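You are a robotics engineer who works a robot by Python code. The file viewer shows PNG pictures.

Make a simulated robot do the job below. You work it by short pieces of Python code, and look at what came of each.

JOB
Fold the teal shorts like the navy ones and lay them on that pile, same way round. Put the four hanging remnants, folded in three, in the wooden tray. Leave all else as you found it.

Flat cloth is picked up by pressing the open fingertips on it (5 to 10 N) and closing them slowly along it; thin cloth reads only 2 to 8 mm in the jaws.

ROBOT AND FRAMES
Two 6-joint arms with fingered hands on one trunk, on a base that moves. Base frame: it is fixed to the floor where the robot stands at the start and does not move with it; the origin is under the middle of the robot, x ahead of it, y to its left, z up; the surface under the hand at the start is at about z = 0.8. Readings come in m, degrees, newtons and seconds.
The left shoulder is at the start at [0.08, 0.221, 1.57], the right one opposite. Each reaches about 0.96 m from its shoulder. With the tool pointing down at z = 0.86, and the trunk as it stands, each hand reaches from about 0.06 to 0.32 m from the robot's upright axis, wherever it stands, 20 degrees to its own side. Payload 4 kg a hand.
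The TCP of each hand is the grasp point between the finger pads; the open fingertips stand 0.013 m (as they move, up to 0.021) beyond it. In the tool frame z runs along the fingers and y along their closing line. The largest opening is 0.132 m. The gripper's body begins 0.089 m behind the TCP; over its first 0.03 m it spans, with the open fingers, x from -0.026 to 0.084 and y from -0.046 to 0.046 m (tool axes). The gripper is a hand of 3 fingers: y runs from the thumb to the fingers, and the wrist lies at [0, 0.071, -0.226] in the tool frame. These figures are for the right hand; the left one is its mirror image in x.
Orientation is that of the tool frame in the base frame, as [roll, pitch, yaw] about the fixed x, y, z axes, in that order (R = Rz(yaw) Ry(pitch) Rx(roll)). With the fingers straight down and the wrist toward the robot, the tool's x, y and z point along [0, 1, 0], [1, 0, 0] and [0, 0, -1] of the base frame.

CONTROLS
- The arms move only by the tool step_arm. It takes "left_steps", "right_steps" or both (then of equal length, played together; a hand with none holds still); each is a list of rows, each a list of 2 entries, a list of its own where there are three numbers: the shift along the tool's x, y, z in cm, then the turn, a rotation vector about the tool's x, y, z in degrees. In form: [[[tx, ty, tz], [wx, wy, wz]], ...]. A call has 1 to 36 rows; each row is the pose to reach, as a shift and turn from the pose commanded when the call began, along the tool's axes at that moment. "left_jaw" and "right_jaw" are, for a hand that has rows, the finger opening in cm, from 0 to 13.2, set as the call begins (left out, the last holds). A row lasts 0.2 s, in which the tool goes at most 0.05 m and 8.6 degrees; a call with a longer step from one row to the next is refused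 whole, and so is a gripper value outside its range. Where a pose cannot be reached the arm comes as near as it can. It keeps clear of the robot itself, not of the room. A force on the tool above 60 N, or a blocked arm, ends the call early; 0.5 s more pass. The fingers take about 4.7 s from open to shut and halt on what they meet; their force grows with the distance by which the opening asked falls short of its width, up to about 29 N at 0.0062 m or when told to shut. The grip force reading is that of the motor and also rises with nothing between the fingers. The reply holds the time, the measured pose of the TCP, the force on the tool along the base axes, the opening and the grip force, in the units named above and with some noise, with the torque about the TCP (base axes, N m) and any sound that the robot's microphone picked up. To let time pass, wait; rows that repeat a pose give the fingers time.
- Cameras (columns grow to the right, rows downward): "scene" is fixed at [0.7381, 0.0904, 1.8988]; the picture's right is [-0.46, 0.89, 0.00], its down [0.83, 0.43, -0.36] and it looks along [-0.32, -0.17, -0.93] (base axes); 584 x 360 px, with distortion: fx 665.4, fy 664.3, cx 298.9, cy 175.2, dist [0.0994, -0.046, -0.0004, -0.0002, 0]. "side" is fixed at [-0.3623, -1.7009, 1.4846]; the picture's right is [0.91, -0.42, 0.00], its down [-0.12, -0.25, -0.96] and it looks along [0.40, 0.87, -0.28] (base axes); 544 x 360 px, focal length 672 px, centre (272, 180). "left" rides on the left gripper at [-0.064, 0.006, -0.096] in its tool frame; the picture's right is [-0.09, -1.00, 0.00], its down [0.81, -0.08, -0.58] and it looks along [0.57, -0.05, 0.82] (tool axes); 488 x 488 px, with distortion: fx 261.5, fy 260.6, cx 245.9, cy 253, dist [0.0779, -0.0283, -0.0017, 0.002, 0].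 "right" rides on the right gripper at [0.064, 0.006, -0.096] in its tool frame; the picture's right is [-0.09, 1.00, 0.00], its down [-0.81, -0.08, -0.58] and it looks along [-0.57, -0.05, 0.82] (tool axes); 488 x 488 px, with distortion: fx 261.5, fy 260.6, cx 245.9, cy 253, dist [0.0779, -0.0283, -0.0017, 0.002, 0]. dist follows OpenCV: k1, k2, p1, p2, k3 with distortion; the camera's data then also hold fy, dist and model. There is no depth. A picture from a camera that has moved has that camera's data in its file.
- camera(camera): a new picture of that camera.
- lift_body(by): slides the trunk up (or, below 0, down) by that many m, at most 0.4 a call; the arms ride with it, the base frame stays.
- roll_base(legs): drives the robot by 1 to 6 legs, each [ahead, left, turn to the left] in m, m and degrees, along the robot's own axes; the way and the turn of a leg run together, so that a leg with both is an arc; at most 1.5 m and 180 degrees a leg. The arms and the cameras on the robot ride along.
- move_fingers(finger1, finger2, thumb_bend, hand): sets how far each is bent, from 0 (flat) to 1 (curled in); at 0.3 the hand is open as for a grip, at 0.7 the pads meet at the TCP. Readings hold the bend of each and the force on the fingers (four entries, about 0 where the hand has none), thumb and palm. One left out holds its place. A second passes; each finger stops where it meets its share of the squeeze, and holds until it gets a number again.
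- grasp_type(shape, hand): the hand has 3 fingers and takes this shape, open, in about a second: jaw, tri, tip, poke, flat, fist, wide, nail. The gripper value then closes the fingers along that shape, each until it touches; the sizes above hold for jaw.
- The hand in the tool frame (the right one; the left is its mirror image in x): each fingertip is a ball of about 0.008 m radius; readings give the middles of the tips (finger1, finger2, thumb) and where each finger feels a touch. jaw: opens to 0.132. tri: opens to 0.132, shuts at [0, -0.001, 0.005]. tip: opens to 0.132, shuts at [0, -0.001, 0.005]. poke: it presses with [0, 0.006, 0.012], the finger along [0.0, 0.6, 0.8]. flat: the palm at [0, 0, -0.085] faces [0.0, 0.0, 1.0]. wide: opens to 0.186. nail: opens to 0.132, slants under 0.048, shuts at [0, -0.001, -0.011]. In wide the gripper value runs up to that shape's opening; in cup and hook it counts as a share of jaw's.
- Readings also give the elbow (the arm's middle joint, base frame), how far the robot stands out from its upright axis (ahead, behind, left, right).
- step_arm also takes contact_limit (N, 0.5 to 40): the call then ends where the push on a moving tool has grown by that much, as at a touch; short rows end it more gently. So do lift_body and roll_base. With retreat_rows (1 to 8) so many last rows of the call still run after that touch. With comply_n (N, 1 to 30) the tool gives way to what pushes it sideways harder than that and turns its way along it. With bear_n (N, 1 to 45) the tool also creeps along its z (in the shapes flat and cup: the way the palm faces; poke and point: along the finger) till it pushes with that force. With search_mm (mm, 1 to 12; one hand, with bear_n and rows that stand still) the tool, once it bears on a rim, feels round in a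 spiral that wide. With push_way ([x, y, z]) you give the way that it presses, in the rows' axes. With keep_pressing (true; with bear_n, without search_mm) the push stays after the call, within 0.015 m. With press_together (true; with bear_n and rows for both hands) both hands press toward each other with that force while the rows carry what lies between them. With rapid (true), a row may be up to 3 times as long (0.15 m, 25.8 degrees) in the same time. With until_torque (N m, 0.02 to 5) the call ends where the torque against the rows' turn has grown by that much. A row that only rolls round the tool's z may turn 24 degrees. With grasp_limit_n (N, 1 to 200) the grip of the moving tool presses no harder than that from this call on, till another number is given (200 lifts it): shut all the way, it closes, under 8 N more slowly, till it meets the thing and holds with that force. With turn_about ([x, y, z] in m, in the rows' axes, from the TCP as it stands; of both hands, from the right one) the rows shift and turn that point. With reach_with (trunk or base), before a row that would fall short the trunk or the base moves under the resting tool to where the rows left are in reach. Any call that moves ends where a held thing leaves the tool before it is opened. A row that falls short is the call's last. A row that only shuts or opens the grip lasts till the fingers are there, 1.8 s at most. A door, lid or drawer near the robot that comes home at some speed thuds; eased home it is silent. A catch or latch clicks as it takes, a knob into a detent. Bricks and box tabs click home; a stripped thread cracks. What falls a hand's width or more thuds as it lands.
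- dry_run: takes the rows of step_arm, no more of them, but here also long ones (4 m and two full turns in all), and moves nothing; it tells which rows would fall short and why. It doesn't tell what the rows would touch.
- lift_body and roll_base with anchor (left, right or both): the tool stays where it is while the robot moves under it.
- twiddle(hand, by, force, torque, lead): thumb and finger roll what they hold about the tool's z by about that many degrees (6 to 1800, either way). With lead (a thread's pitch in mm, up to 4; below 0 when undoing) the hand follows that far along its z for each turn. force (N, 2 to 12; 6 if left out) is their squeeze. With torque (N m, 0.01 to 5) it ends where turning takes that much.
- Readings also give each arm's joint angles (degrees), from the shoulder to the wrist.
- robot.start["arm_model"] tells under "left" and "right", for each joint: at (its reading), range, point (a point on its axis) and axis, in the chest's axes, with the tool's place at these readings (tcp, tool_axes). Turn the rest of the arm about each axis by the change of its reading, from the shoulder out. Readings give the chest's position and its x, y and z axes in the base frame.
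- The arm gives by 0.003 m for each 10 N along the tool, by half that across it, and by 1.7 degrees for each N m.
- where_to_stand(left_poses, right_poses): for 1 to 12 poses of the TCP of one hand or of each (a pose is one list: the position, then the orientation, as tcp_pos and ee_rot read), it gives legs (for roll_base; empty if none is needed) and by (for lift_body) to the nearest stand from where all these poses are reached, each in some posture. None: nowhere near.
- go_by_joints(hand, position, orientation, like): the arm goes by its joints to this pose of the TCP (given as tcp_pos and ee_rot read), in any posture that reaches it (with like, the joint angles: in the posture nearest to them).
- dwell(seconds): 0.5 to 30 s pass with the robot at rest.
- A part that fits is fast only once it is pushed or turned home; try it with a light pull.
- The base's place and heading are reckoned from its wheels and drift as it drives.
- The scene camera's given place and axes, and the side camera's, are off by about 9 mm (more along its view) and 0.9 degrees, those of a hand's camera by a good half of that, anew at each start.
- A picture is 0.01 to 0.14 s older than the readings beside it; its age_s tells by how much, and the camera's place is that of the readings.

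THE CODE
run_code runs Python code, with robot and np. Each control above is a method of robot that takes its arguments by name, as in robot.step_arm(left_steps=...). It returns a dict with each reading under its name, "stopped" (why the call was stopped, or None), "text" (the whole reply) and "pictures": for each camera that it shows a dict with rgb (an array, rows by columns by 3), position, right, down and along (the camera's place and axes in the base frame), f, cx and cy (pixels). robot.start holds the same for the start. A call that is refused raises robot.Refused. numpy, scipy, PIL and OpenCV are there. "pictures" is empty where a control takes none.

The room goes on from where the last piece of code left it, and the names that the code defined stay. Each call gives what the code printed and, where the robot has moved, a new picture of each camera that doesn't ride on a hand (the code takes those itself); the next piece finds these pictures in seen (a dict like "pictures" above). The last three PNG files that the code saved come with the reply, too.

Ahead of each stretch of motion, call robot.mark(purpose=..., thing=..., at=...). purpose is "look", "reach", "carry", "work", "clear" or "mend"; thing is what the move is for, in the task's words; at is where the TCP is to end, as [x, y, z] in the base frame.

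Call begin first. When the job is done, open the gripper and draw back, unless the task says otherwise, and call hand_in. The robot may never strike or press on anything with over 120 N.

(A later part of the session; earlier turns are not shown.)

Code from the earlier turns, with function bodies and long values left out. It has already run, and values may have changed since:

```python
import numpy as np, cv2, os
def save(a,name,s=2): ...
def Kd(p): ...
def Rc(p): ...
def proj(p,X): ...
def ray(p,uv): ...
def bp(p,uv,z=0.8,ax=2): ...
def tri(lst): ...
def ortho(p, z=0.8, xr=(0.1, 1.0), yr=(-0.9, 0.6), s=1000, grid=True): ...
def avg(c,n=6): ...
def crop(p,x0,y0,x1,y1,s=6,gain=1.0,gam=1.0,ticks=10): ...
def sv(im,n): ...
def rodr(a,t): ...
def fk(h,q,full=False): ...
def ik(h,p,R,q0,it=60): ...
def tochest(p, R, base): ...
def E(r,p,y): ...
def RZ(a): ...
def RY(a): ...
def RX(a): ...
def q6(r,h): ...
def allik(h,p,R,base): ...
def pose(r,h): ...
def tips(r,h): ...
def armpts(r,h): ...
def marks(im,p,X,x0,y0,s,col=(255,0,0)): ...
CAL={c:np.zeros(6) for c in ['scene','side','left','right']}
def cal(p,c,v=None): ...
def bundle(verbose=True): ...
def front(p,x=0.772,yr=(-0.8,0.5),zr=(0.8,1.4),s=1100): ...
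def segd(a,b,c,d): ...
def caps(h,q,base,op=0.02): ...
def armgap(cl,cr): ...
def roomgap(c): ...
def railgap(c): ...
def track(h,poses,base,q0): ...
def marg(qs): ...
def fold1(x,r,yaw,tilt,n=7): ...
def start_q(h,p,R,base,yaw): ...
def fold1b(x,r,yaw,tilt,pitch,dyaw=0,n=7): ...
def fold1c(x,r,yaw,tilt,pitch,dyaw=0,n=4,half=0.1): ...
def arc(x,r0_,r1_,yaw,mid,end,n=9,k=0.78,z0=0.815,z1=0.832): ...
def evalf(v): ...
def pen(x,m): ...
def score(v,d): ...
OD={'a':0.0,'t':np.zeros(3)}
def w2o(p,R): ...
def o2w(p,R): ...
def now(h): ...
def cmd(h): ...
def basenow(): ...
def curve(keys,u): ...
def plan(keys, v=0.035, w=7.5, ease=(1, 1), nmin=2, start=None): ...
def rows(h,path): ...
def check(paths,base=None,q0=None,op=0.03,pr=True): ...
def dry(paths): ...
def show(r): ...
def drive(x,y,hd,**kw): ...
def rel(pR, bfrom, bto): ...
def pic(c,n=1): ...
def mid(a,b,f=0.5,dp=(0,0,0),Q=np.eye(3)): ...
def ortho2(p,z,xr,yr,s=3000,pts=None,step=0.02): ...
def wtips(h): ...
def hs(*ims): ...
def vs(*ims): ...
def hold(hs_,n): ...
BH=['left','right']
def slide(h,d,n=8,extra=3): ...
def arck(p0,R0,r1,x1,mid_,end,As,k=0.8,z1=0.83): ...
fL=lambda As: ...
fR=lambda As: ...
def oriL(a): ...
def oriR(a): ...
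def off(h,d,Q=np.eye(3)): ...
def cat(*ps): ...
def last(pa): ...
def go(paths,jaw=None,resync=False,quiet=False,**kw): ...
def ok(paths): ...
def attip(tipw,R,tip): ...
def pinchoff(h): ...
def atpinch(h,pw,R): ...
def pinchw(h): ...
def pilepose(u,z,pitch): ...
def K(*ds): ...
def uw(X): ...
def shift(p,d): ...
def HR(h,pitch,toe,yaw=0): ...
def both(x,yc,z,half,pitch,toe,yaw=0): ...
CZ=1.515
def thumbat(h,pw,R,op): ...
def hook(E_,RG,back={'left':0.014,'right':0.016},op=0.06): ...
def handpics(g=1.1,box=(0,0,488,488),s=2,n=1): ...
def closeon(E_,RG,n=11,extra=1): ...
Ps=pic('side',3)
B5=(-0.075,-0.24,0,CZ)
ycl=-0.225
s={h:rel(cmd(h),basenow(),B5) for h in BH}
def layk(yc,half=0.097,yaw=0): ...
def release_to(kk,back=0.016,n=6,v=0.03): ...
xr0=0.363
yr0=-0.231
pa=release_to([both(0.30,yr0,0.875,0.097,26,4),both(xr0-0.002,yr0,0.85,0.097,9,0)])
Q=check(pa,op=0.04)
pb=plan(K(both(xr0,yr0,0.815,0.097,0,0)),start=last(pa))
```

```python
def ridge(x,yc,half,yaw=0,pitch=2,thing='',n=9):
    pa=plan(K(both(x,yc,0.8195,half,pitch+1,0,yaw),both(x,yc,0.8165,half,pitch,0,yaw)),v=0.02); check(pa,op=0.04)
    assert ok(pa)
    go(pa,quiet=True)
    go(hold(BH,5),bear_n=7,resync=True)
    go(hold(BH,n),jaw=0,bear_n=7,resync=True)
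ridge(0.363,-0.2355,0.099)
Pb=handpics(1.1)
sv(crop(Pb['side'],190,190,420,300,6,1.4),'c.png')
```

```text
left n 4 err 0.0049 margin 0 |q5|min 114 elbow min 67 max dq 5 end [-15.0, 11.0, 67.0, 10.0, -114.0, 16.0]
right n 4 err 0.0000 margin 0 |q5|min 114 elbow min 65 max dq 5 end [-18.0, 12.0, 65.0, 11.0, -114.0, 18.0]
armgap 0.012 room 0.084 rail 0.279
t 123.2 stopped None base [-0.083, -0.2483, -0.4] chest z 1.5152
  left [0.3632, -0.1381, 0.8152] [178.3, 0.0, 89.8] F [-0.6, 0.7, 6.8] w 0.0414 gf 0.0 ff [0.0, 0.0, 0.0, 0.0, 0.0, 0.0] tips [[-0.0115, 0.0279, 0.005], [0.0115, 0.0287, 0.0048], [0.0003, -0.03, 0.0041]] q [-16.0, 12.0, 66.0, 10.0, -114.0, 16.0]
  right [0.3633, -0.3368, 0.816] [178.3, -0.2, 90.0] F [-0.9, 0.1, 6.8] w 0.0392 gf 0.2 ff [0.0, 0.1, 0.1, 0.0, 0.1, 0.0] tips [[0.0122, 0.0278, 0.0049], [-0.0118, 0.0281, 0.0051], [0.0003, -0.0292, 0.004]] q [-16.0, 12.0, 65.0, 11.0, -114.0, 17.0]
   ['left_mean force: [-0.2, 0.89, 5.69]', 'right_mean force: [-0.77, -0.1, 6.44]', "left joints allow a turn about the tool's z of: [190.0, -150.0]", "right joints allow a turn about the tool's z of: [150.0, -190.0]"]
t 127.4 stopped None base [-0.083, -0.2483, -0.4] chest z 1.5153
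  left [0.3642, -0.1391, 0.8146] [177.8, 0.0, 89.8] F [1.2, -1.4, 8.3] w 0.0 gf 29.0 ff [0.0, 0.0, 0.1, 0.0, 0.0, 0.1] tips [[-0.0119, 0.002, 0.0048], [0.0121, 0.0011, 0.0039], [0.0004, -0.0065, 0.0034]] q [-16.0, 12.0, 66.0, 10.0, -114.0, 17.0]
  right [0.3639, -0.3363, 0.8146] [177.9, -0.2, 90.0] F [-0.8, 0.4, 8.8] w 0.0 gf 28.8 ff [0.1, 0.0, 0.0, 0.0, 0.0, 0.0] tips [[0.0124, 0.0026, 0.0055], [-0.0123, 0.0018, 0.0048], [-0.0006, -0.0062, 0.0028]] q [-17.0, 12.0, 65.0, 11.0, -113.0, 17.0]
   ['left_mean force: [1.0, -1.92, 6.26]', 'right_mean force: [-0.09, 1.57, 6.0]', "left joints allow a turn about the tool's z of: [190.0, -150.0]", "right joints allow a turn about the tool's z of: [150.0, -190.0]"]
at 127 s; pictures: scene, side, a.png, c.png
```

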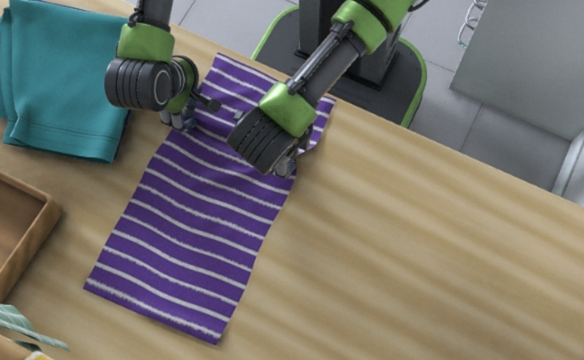

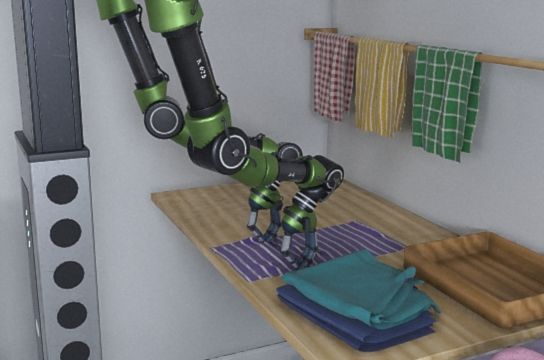

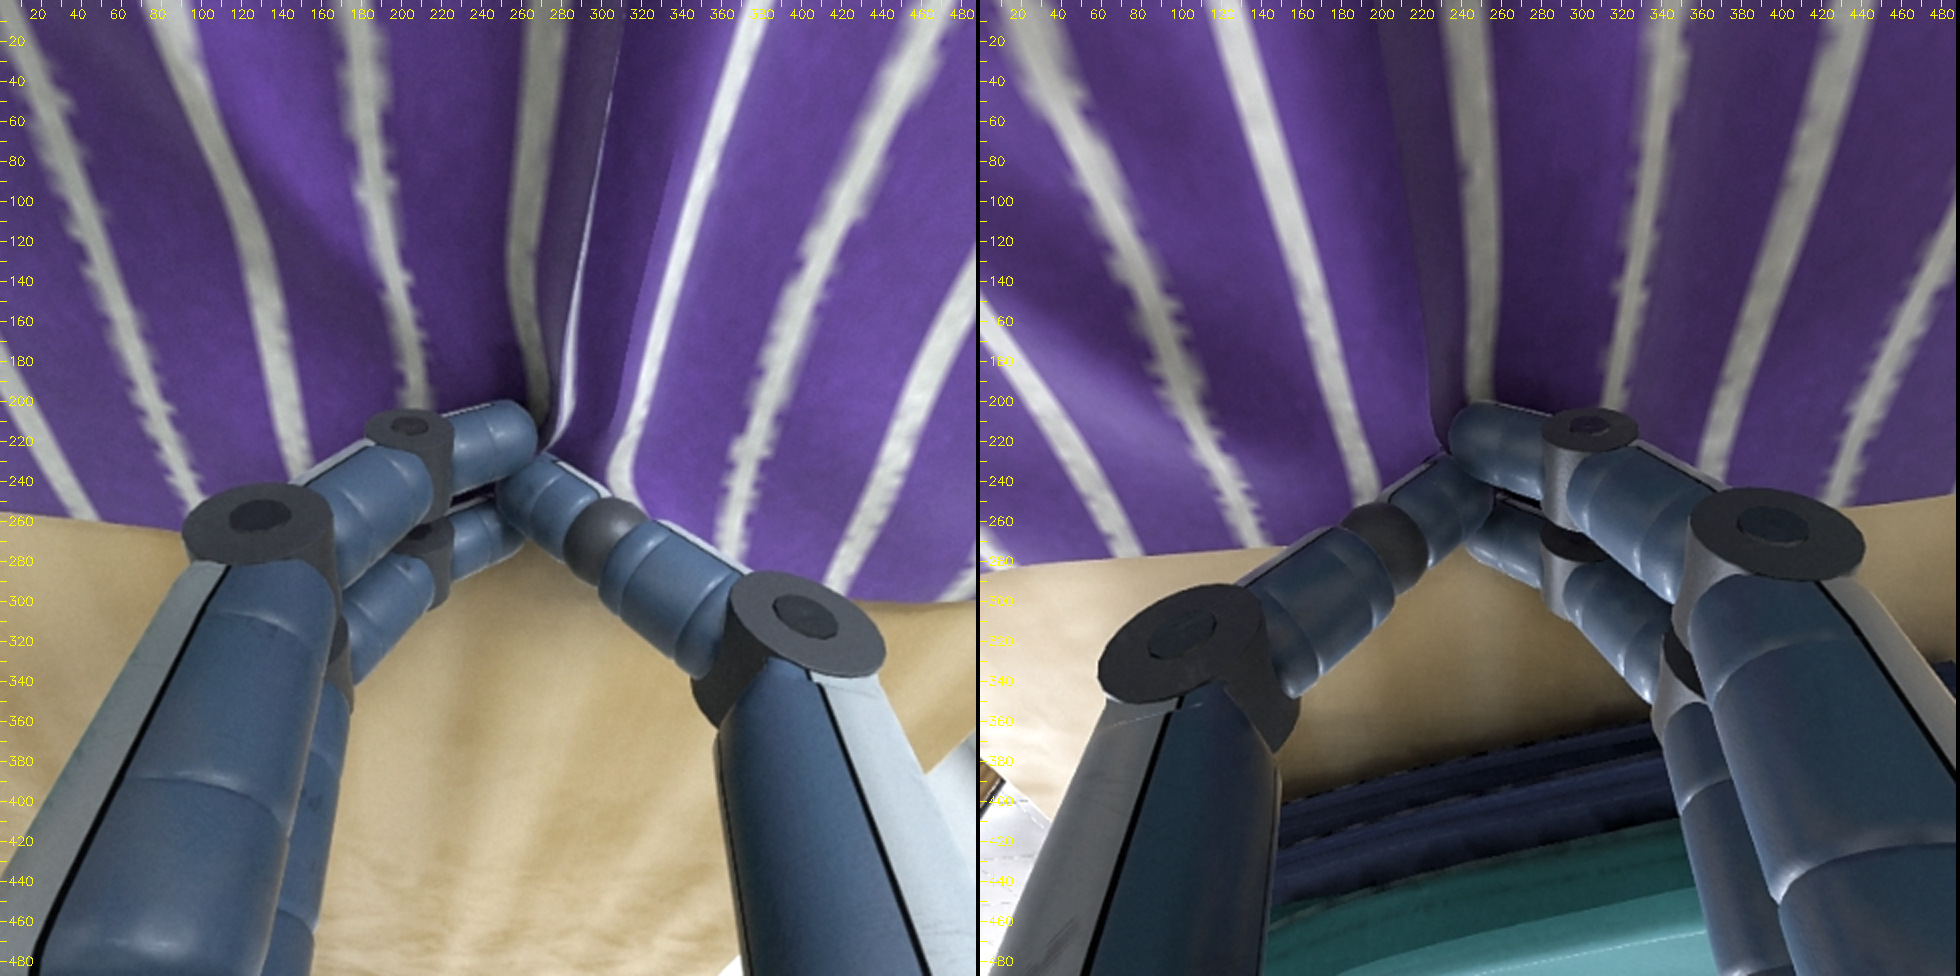

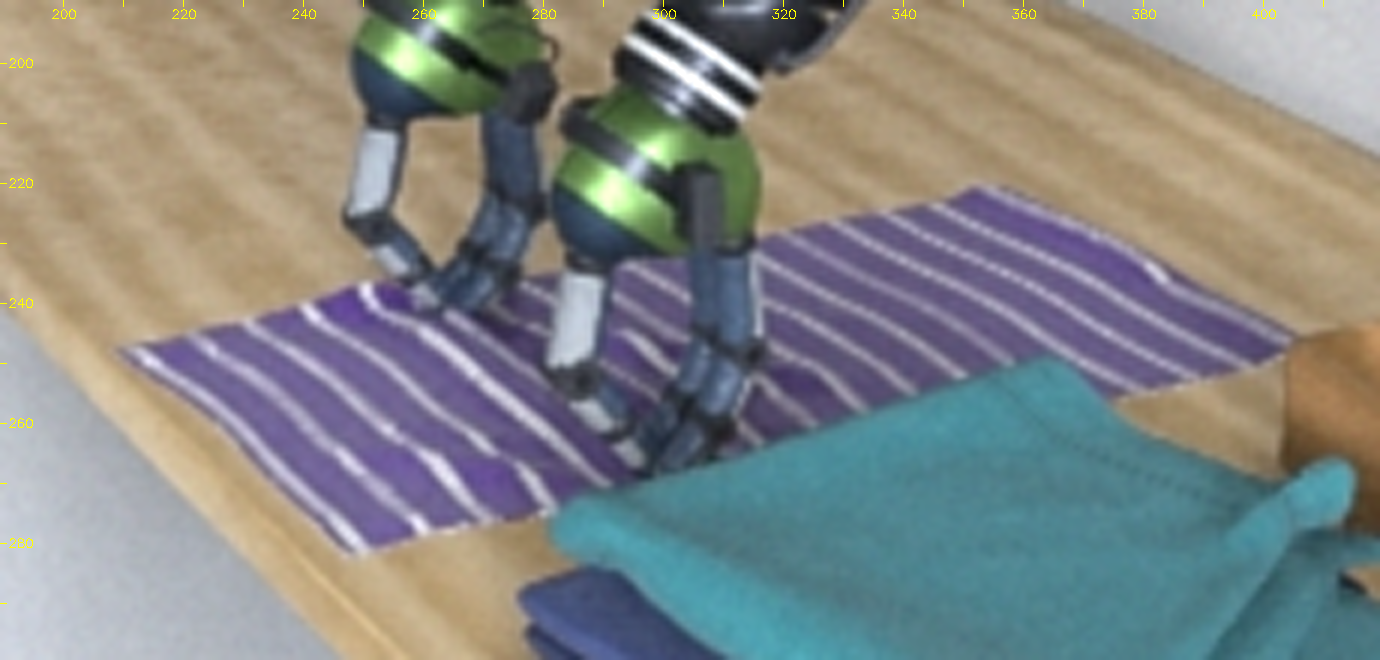

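```python
Pb=handpics(1.8,(150,120,370,330),4,4)
sv(crop(Pb['scene'],140,60,340,220,7,1.5),'c.png')
```

```text
at 127 s; pictures: a.png, c.png
```

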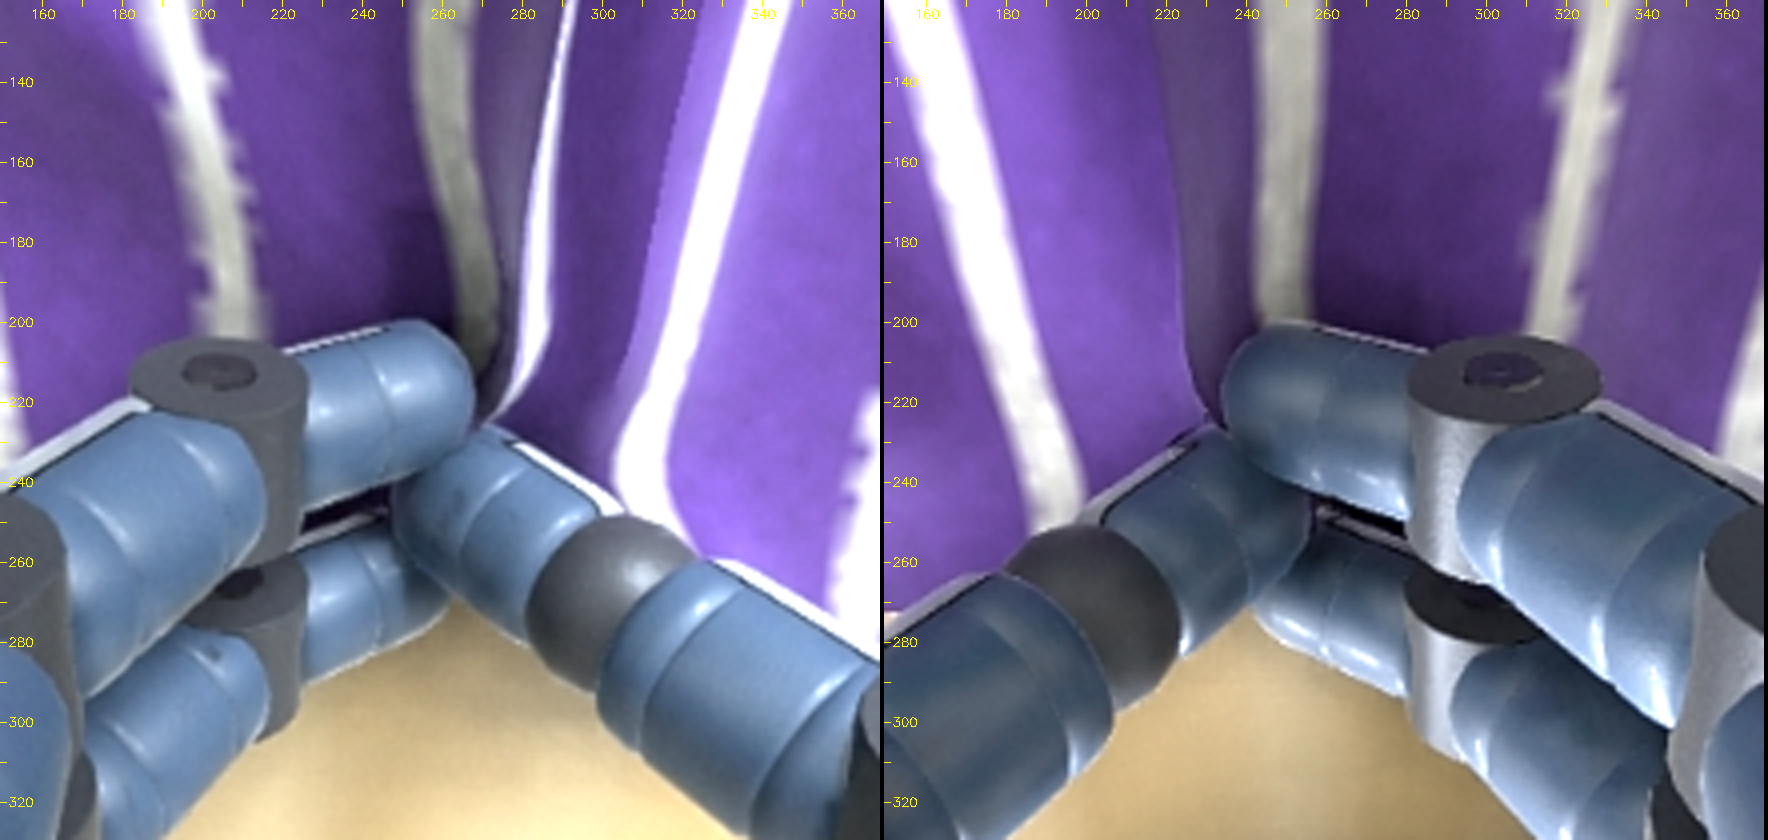

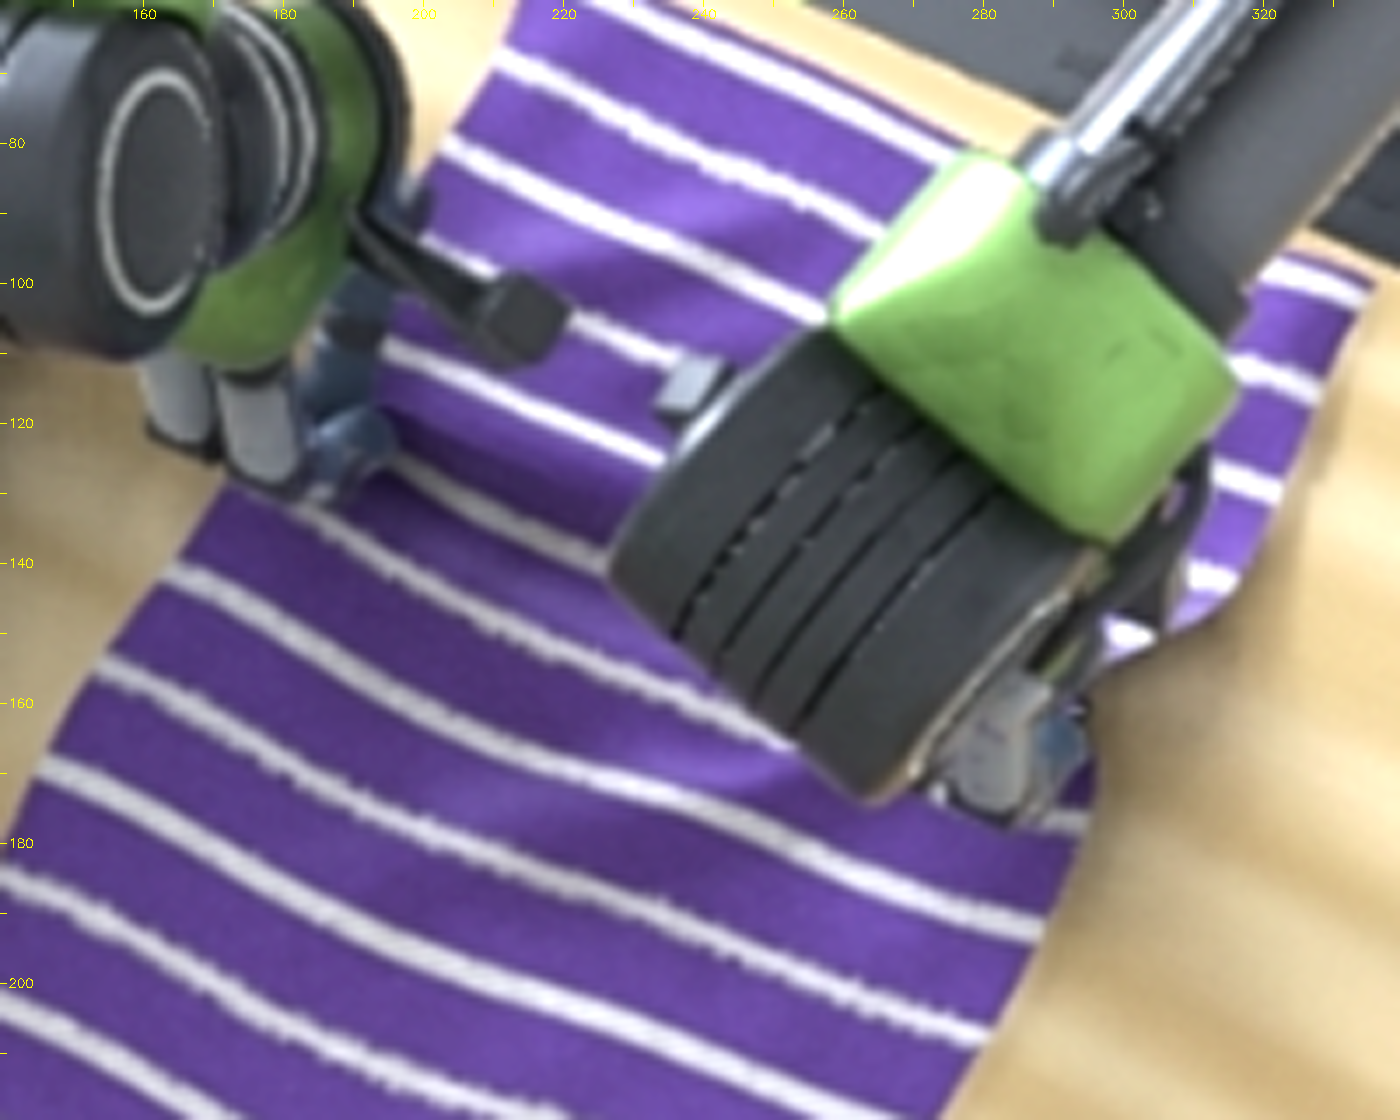

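```python
robot.mark(purpose='carry',thing='purple remnant',at=[0.66,-0.51,1.2])
pa=plan(K(both(0.366,-0.2375,0.855,0.0985,13,0)),v=0.014); check(pa)
go(pa)
Pb=handpics(1.3)
sv(crop(Pb['side'],190,190,420,300,6,1.4),'c.png')
```

```text
left n 5 err 0.0001 margin 1 |q5|min 113 elbow min 69 max dq 6 end [-17.0, 2.0, 85.0, 8.0, -113.0, 19.0]
right n 5 err 0.0002 margin 2 |q5|min 113 elbow min 67 max dq 6 end [-19.0, 3.0, 84.0, 9.0, -113.0, 20.0]
armgap 0.015 room 0.087 rail 0.283
t 128.9 stopped None base [-0.083, -0.2483, -0.4] chest z 1.5152
  left [0.365, -0.1389, 0.8519] [167.4, -0.2, 90.1] F [1.2, -2.3, 0.0] w 0.0 gf 29.8 ff [0.0, 0.0, 0.1, 0.0, 0.0, 0.0] tips [[-0.0119, 0.002, 0.0048], [0.0119, 0.0005, 0.0037], [-0.0006, -0.0054, 0.0018]] q [-17.0, 3.0, 84.0, 8.0, -113.0, 19.0]
  right [0.3656, -0.336, 0.8522] [166.9, 0.1, 90.0] F [-1.2, 2.1, 0.3] w 0.0 gf 28.7 ff [0.1, 0.1, 0.0, 0.0, 0.0, 0.0] tips [[0.0121, 0.0011, 0.0051], [-0.0123, 0.0018, 0.0048], [-0.0006, -0.0062, 0.0028]] q [-19.0, 3.0, 84.0, 9.0, -113.0, 20.0]
   ["left joints allow a turn about the tool's z of: [190.0, -150.0]", "right joints allow a turn about the tool's z of: [150.0, -200.0]"]
at 129 s; pictures: scene, side, a.png, c.png
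```

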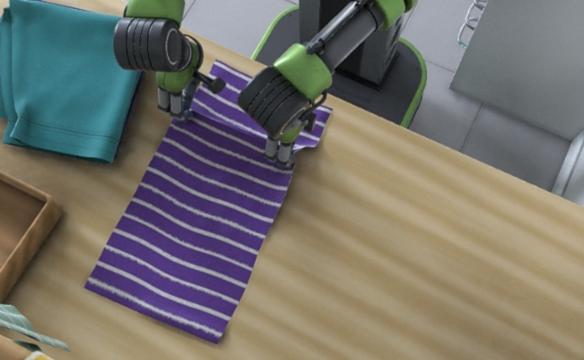

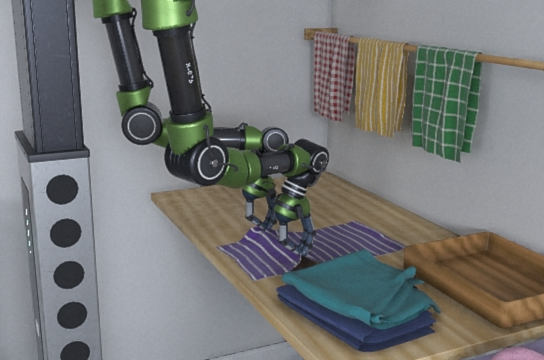

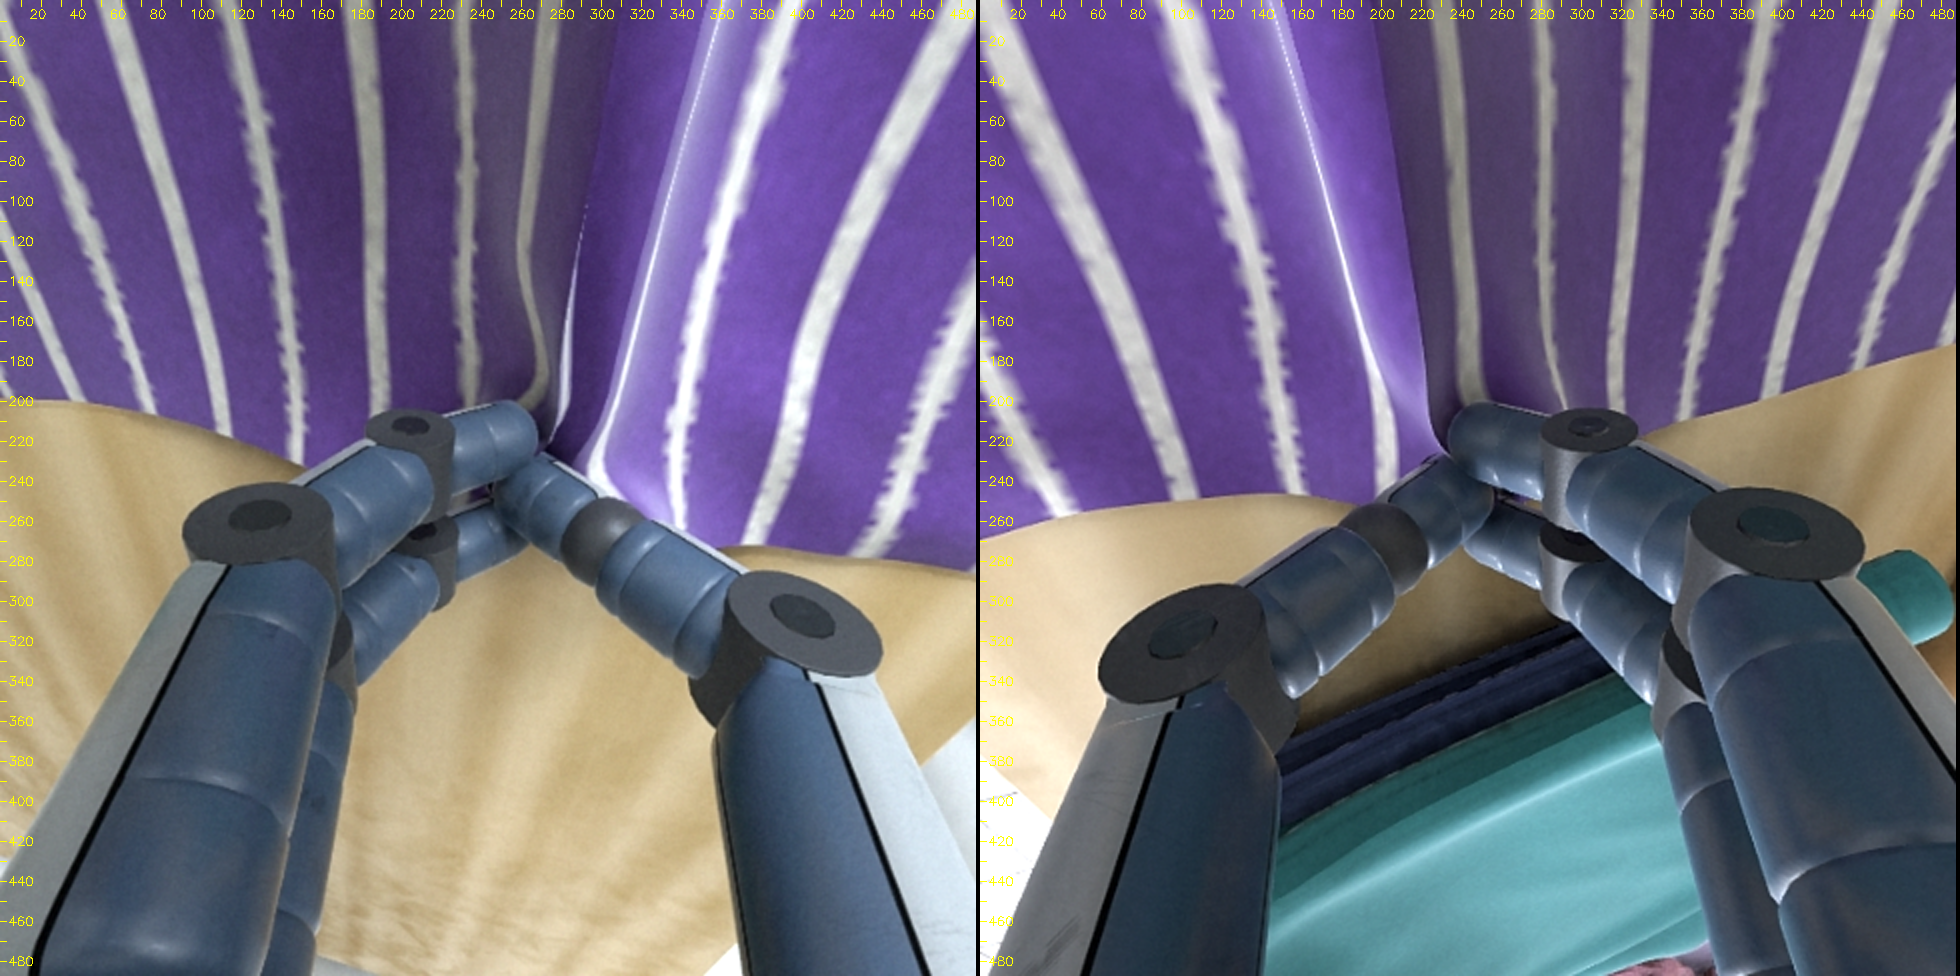

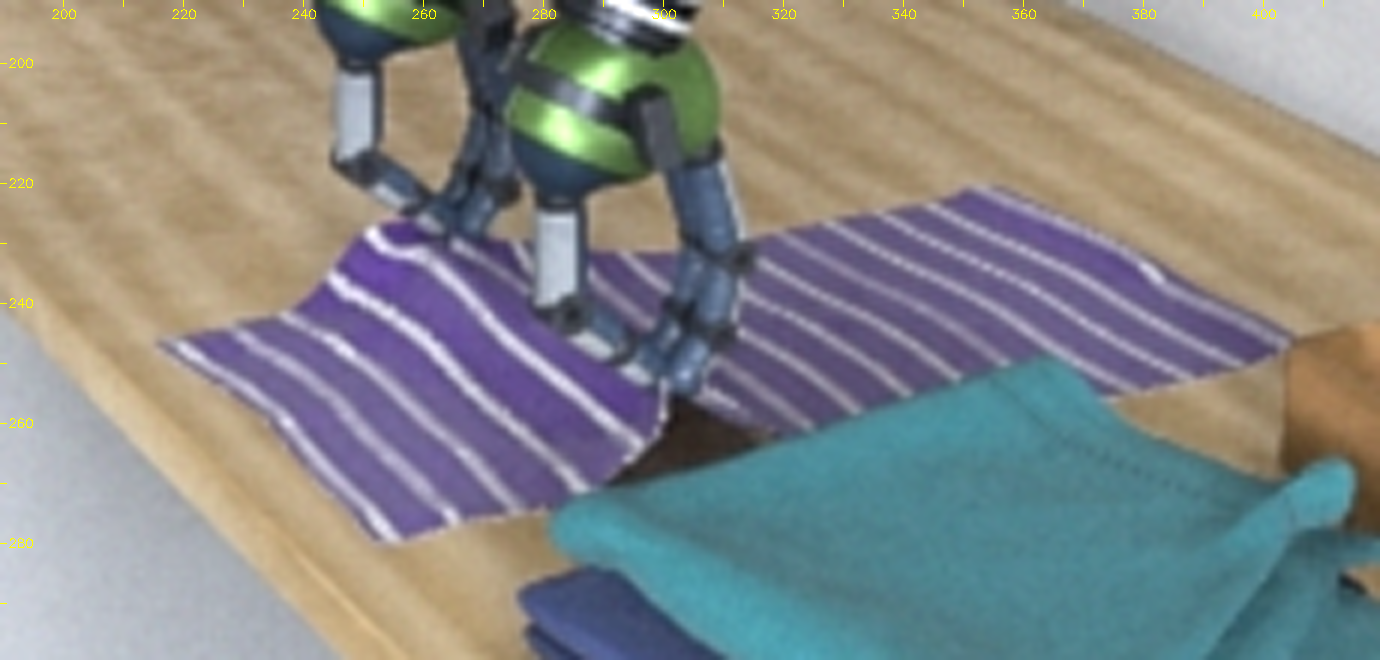

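```python
yr=-0.2375
pa=plan(K(both(0.38,yr,0.95,0.0985,38,0),both(0.43,yr,1.10,0.0985,62,0),both(0.485,yr,1.245,0.0985,78,0)),v=0.035); check(pa)
if ok(pa):
    go(pa)
    Pb=handpics(1.2)
    sv(crop(Pb['side'],230,60,430,280,5,1.4),'c.png')
```

```text
left n 15 err 0.0001 margin 3 |q5|min 98 elbow min 88 max dq 8 end [-23.0, -1.0, 137.0, -14.0, -100.0, 16.0]
right n 15 err 0.0001 margin 3 |q5|min 98 elbow min 87 max dq 8 end [-25.0, 0.0, 136.0, -15.0, -100.0, 17.0]
armgap 0.015 room 0.126 rail 0.241
t 132.6 stopped None base [-0.083, -0.2483, -0.4] chest z 1.5152
  left [0.4848, -0.1397, 1.2415] [102.4, -0.3, 90.1] F [2.9, 0.1, -0.6] w 0.0 gf 29.0 ff [0.0, 0.0, 0.0, 0.0, 0.0, 0.1] tips [[-0.0119, 0.0014, 0.0043], [0.012, -0.0014, 0.0028], [0.0002, -0.0036, 0.001]] q [-24.0, -1.0, 137.0, -15.0, -100.0, 16.0]
  right [0.4848, -0.336, 1.2422] [102.0, 0.2, 90.1] F [-4.6, 1.9, 1.5] w 0.0 gf 28.7 ff [0.0, 0.0, 0.0, 0.0, 0.0, 0.1] tips [[0.0122, 0.0015, 0.0036], [-0.0123, 0.0018, 0.0048], [-0.0006, -0.0062, 0.0028]] q [-25.0, -0.0, 136.0, -15.0, -100.0, 17.0]
   ["left joints allow a turn about the tool's z of: [200.0, -140.0]", "right joints allow a turn about the tool's z of: [140.0, -200.0]"]
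at 134 s; pictures: scene, side, a.png, c.png
```

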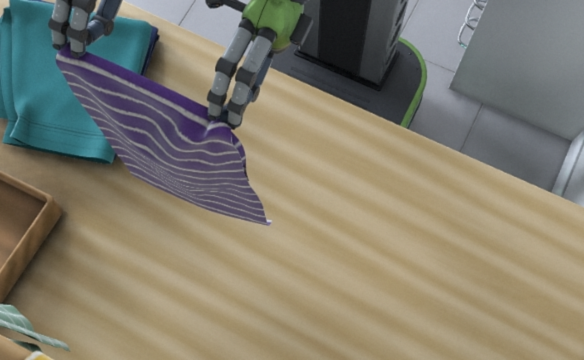

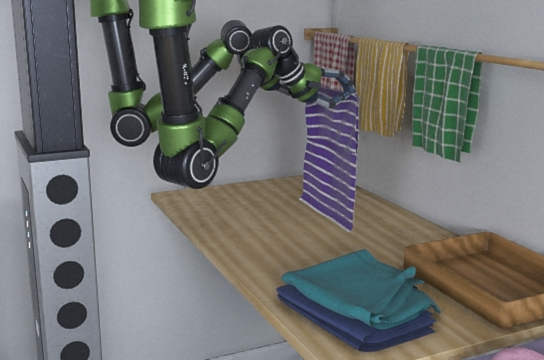

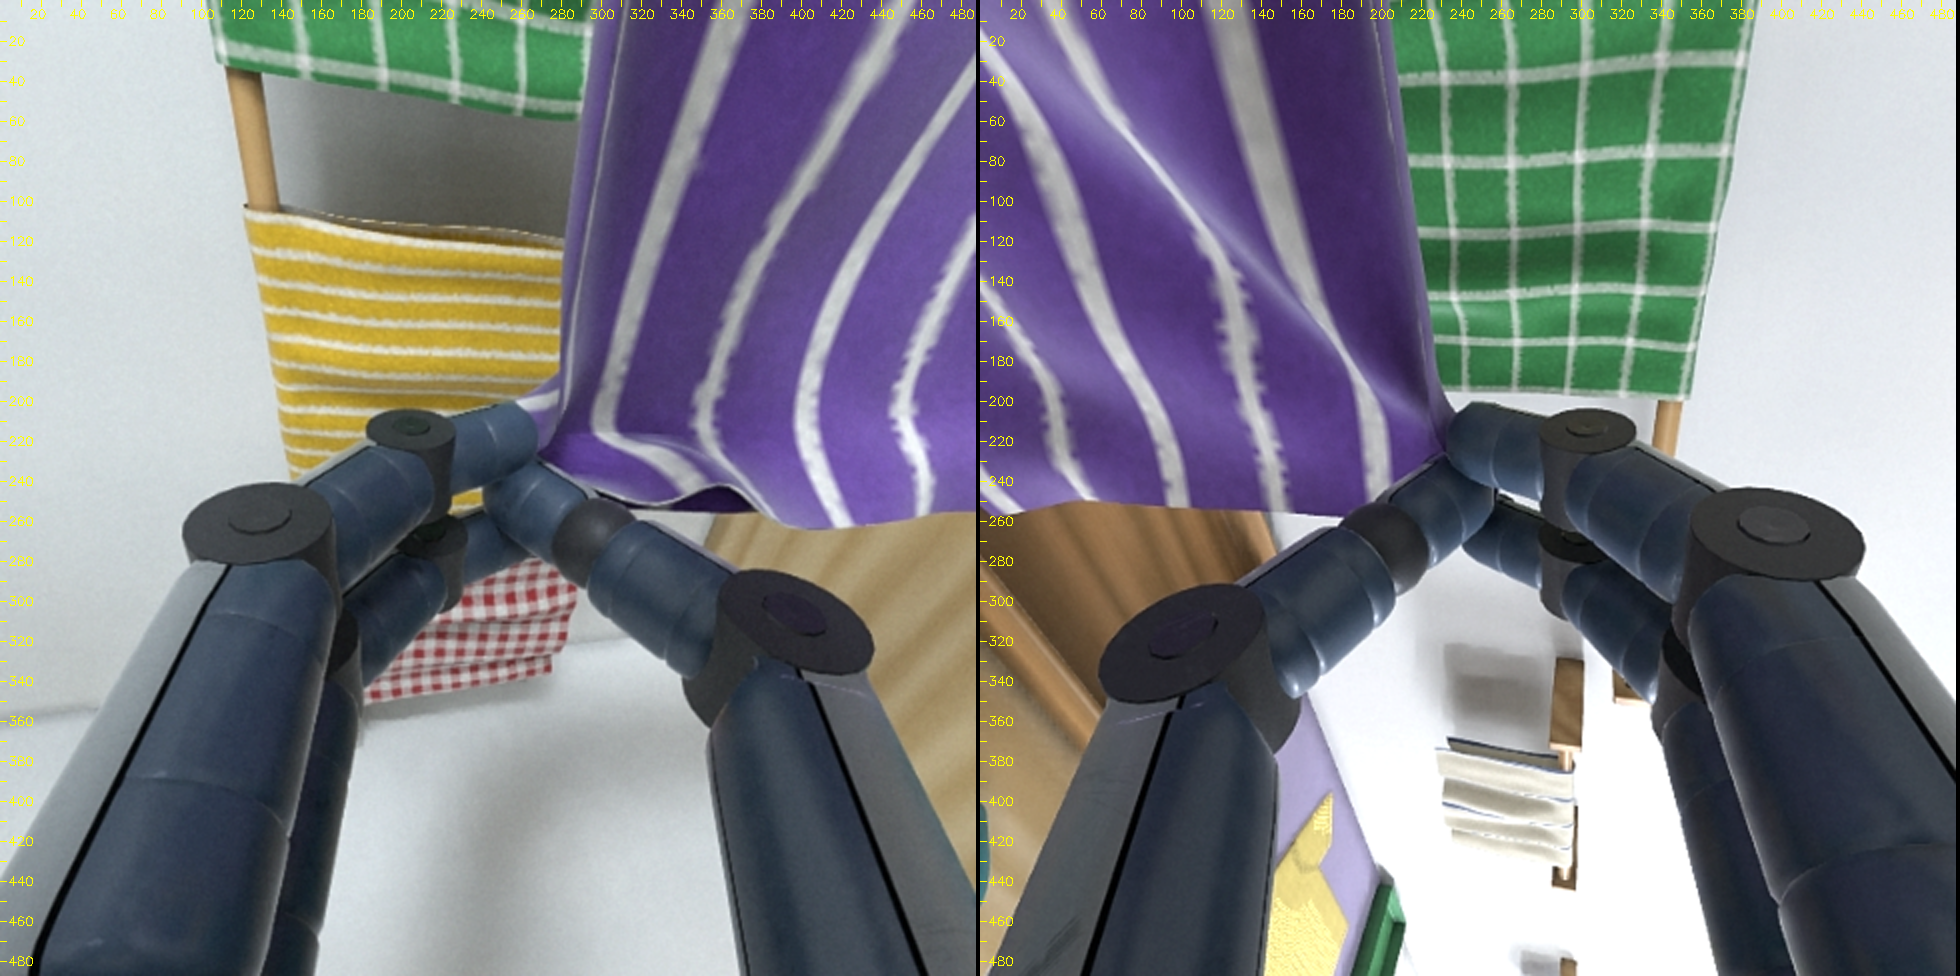

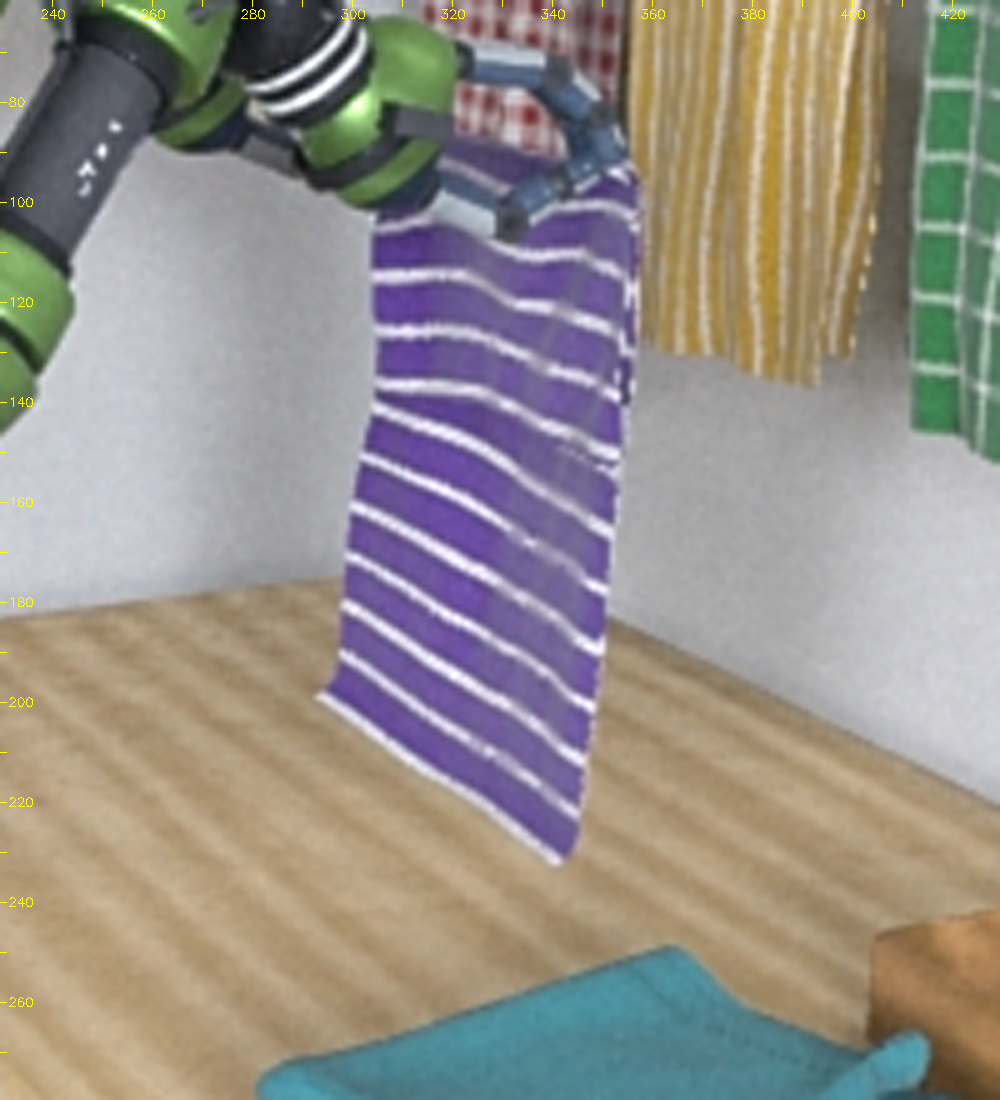

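```python
Pb={c:pic(c,3) for c in CAL}
print('B left',tri([(Pb['scene'],(270,223)),(Pb['side'],(293,198.5))]))
print('right edge',bp(Pb['side'],[(356,94),(353,151),(341.5,232)],-0.352,1).round(3))
print('left edge',bp(Pb['side'],[(305,137.5),(293,198.5)],-0.112,1).round(3))
sv(hs(crop(Pb['side'],285,75,375,245,6,1.5),crop(Pb['scene'],40,20,290,240,4,1.4)),'a.png')
```

```text
B left (array([ 0.48083224, -0.08729229,  0.89694735]), [0.01, 0.01])
right edge [[ 0.499 -0.352  1.234]
 [ 0.496 -0.352  1.095]
 [ 0.471 -0.352  0.889]]
left edge [[ 0.492 -0.112  1.08 ]
 [ 0.457 -0.112  0.909]]
at 134 s; pictures: a.png
```

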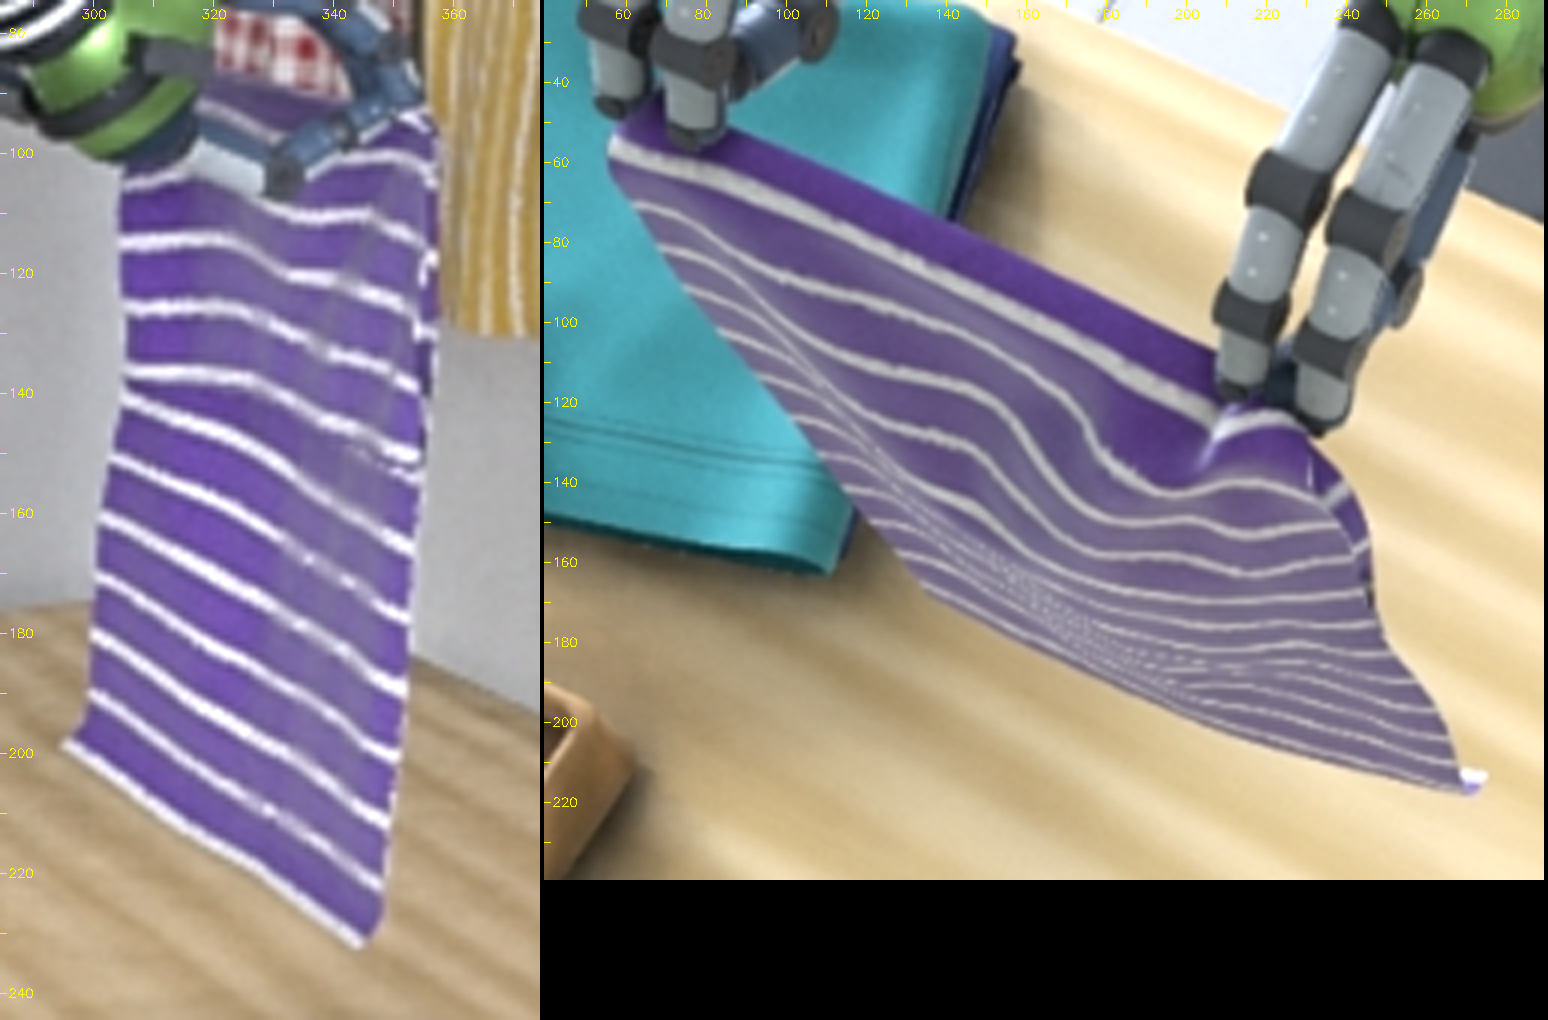

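```python
OD['t']=np.array([0.005,0.007,0])
B6=(0.10,-0.555,0,CZ)
robot.mark(purpose='carry',thing='purple remnant',at=[0.665,-0.51,1.17])
drive(*B6[:3])
TR=np.array([[x,y,0.86] for x in (0.607,0.865) for y in (-0.438,-0.771)])
def trayline(n=8): 
    return np.vstack([np.linspace(TR[a],TR[b],n) for a,b in [(0,1),(1,3),(3,2),(2,0)]])
GK=np.array([[0.767,-0.425,1.055],[0.803,-0.423,1.075]])
Pb={c:pic(c,2) for c in CAL}
X=np.vstack([trayline(),GK])
sv(hs(marks(crop(Pb['left'],0,0,488,488,2,1.1),Pb['left'],X,0,0,2),marks(crop(Pb['right'],0,0,488,488,2,1.1),Pb['right'],X,0,0,2)),'a.png')
sv(marks(crop(Pb['side'],380,80,544,340,4,1.4),Pb['side'],np.vstack([trayline(),wtips('left'),wtips('right')]),380,80,4),'c.png')
```

```text
t 137.1 stopped None base [0.0911, -0.5576, -0.0] chest z 1.5152
  left [0.6588, -0.4503, 1.2416] [102.4, -0.4, 90.3] F [3.1, -0.1, -0.2] w 0.0 gf 29.1 ff [0.1, 0.0, 0.0, 0.0, 0.1, 0.0] tips [[-0.0119, 0.0014, 0.0043], [0.012, -0.0014, 0.0028], [0.0002, -0.0036, 0.001]] q [-24.0, -0.0, 136.0, -15.0, -100.0, 16.0]
  right [0.6591, -0.6468, 1.2416] [102.1, 0.1, 90.2] F [-5.2, 2.5, 1.9] w 0.0 gf 29.1 ff [0.1, 0.0, 0.0, 0.0, 0.1, 0.0] tips [[0.0122, 0.0015, 0.0036], [-0.0123, 0.0018, 0.0048], [-0.0006, -0.0062, 0.0028]] q [-25.0, -0.0, 136.0, -15.0, -100.0, 17.0]
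at 139 s; pictures: scene, side, a.png, c.png
```

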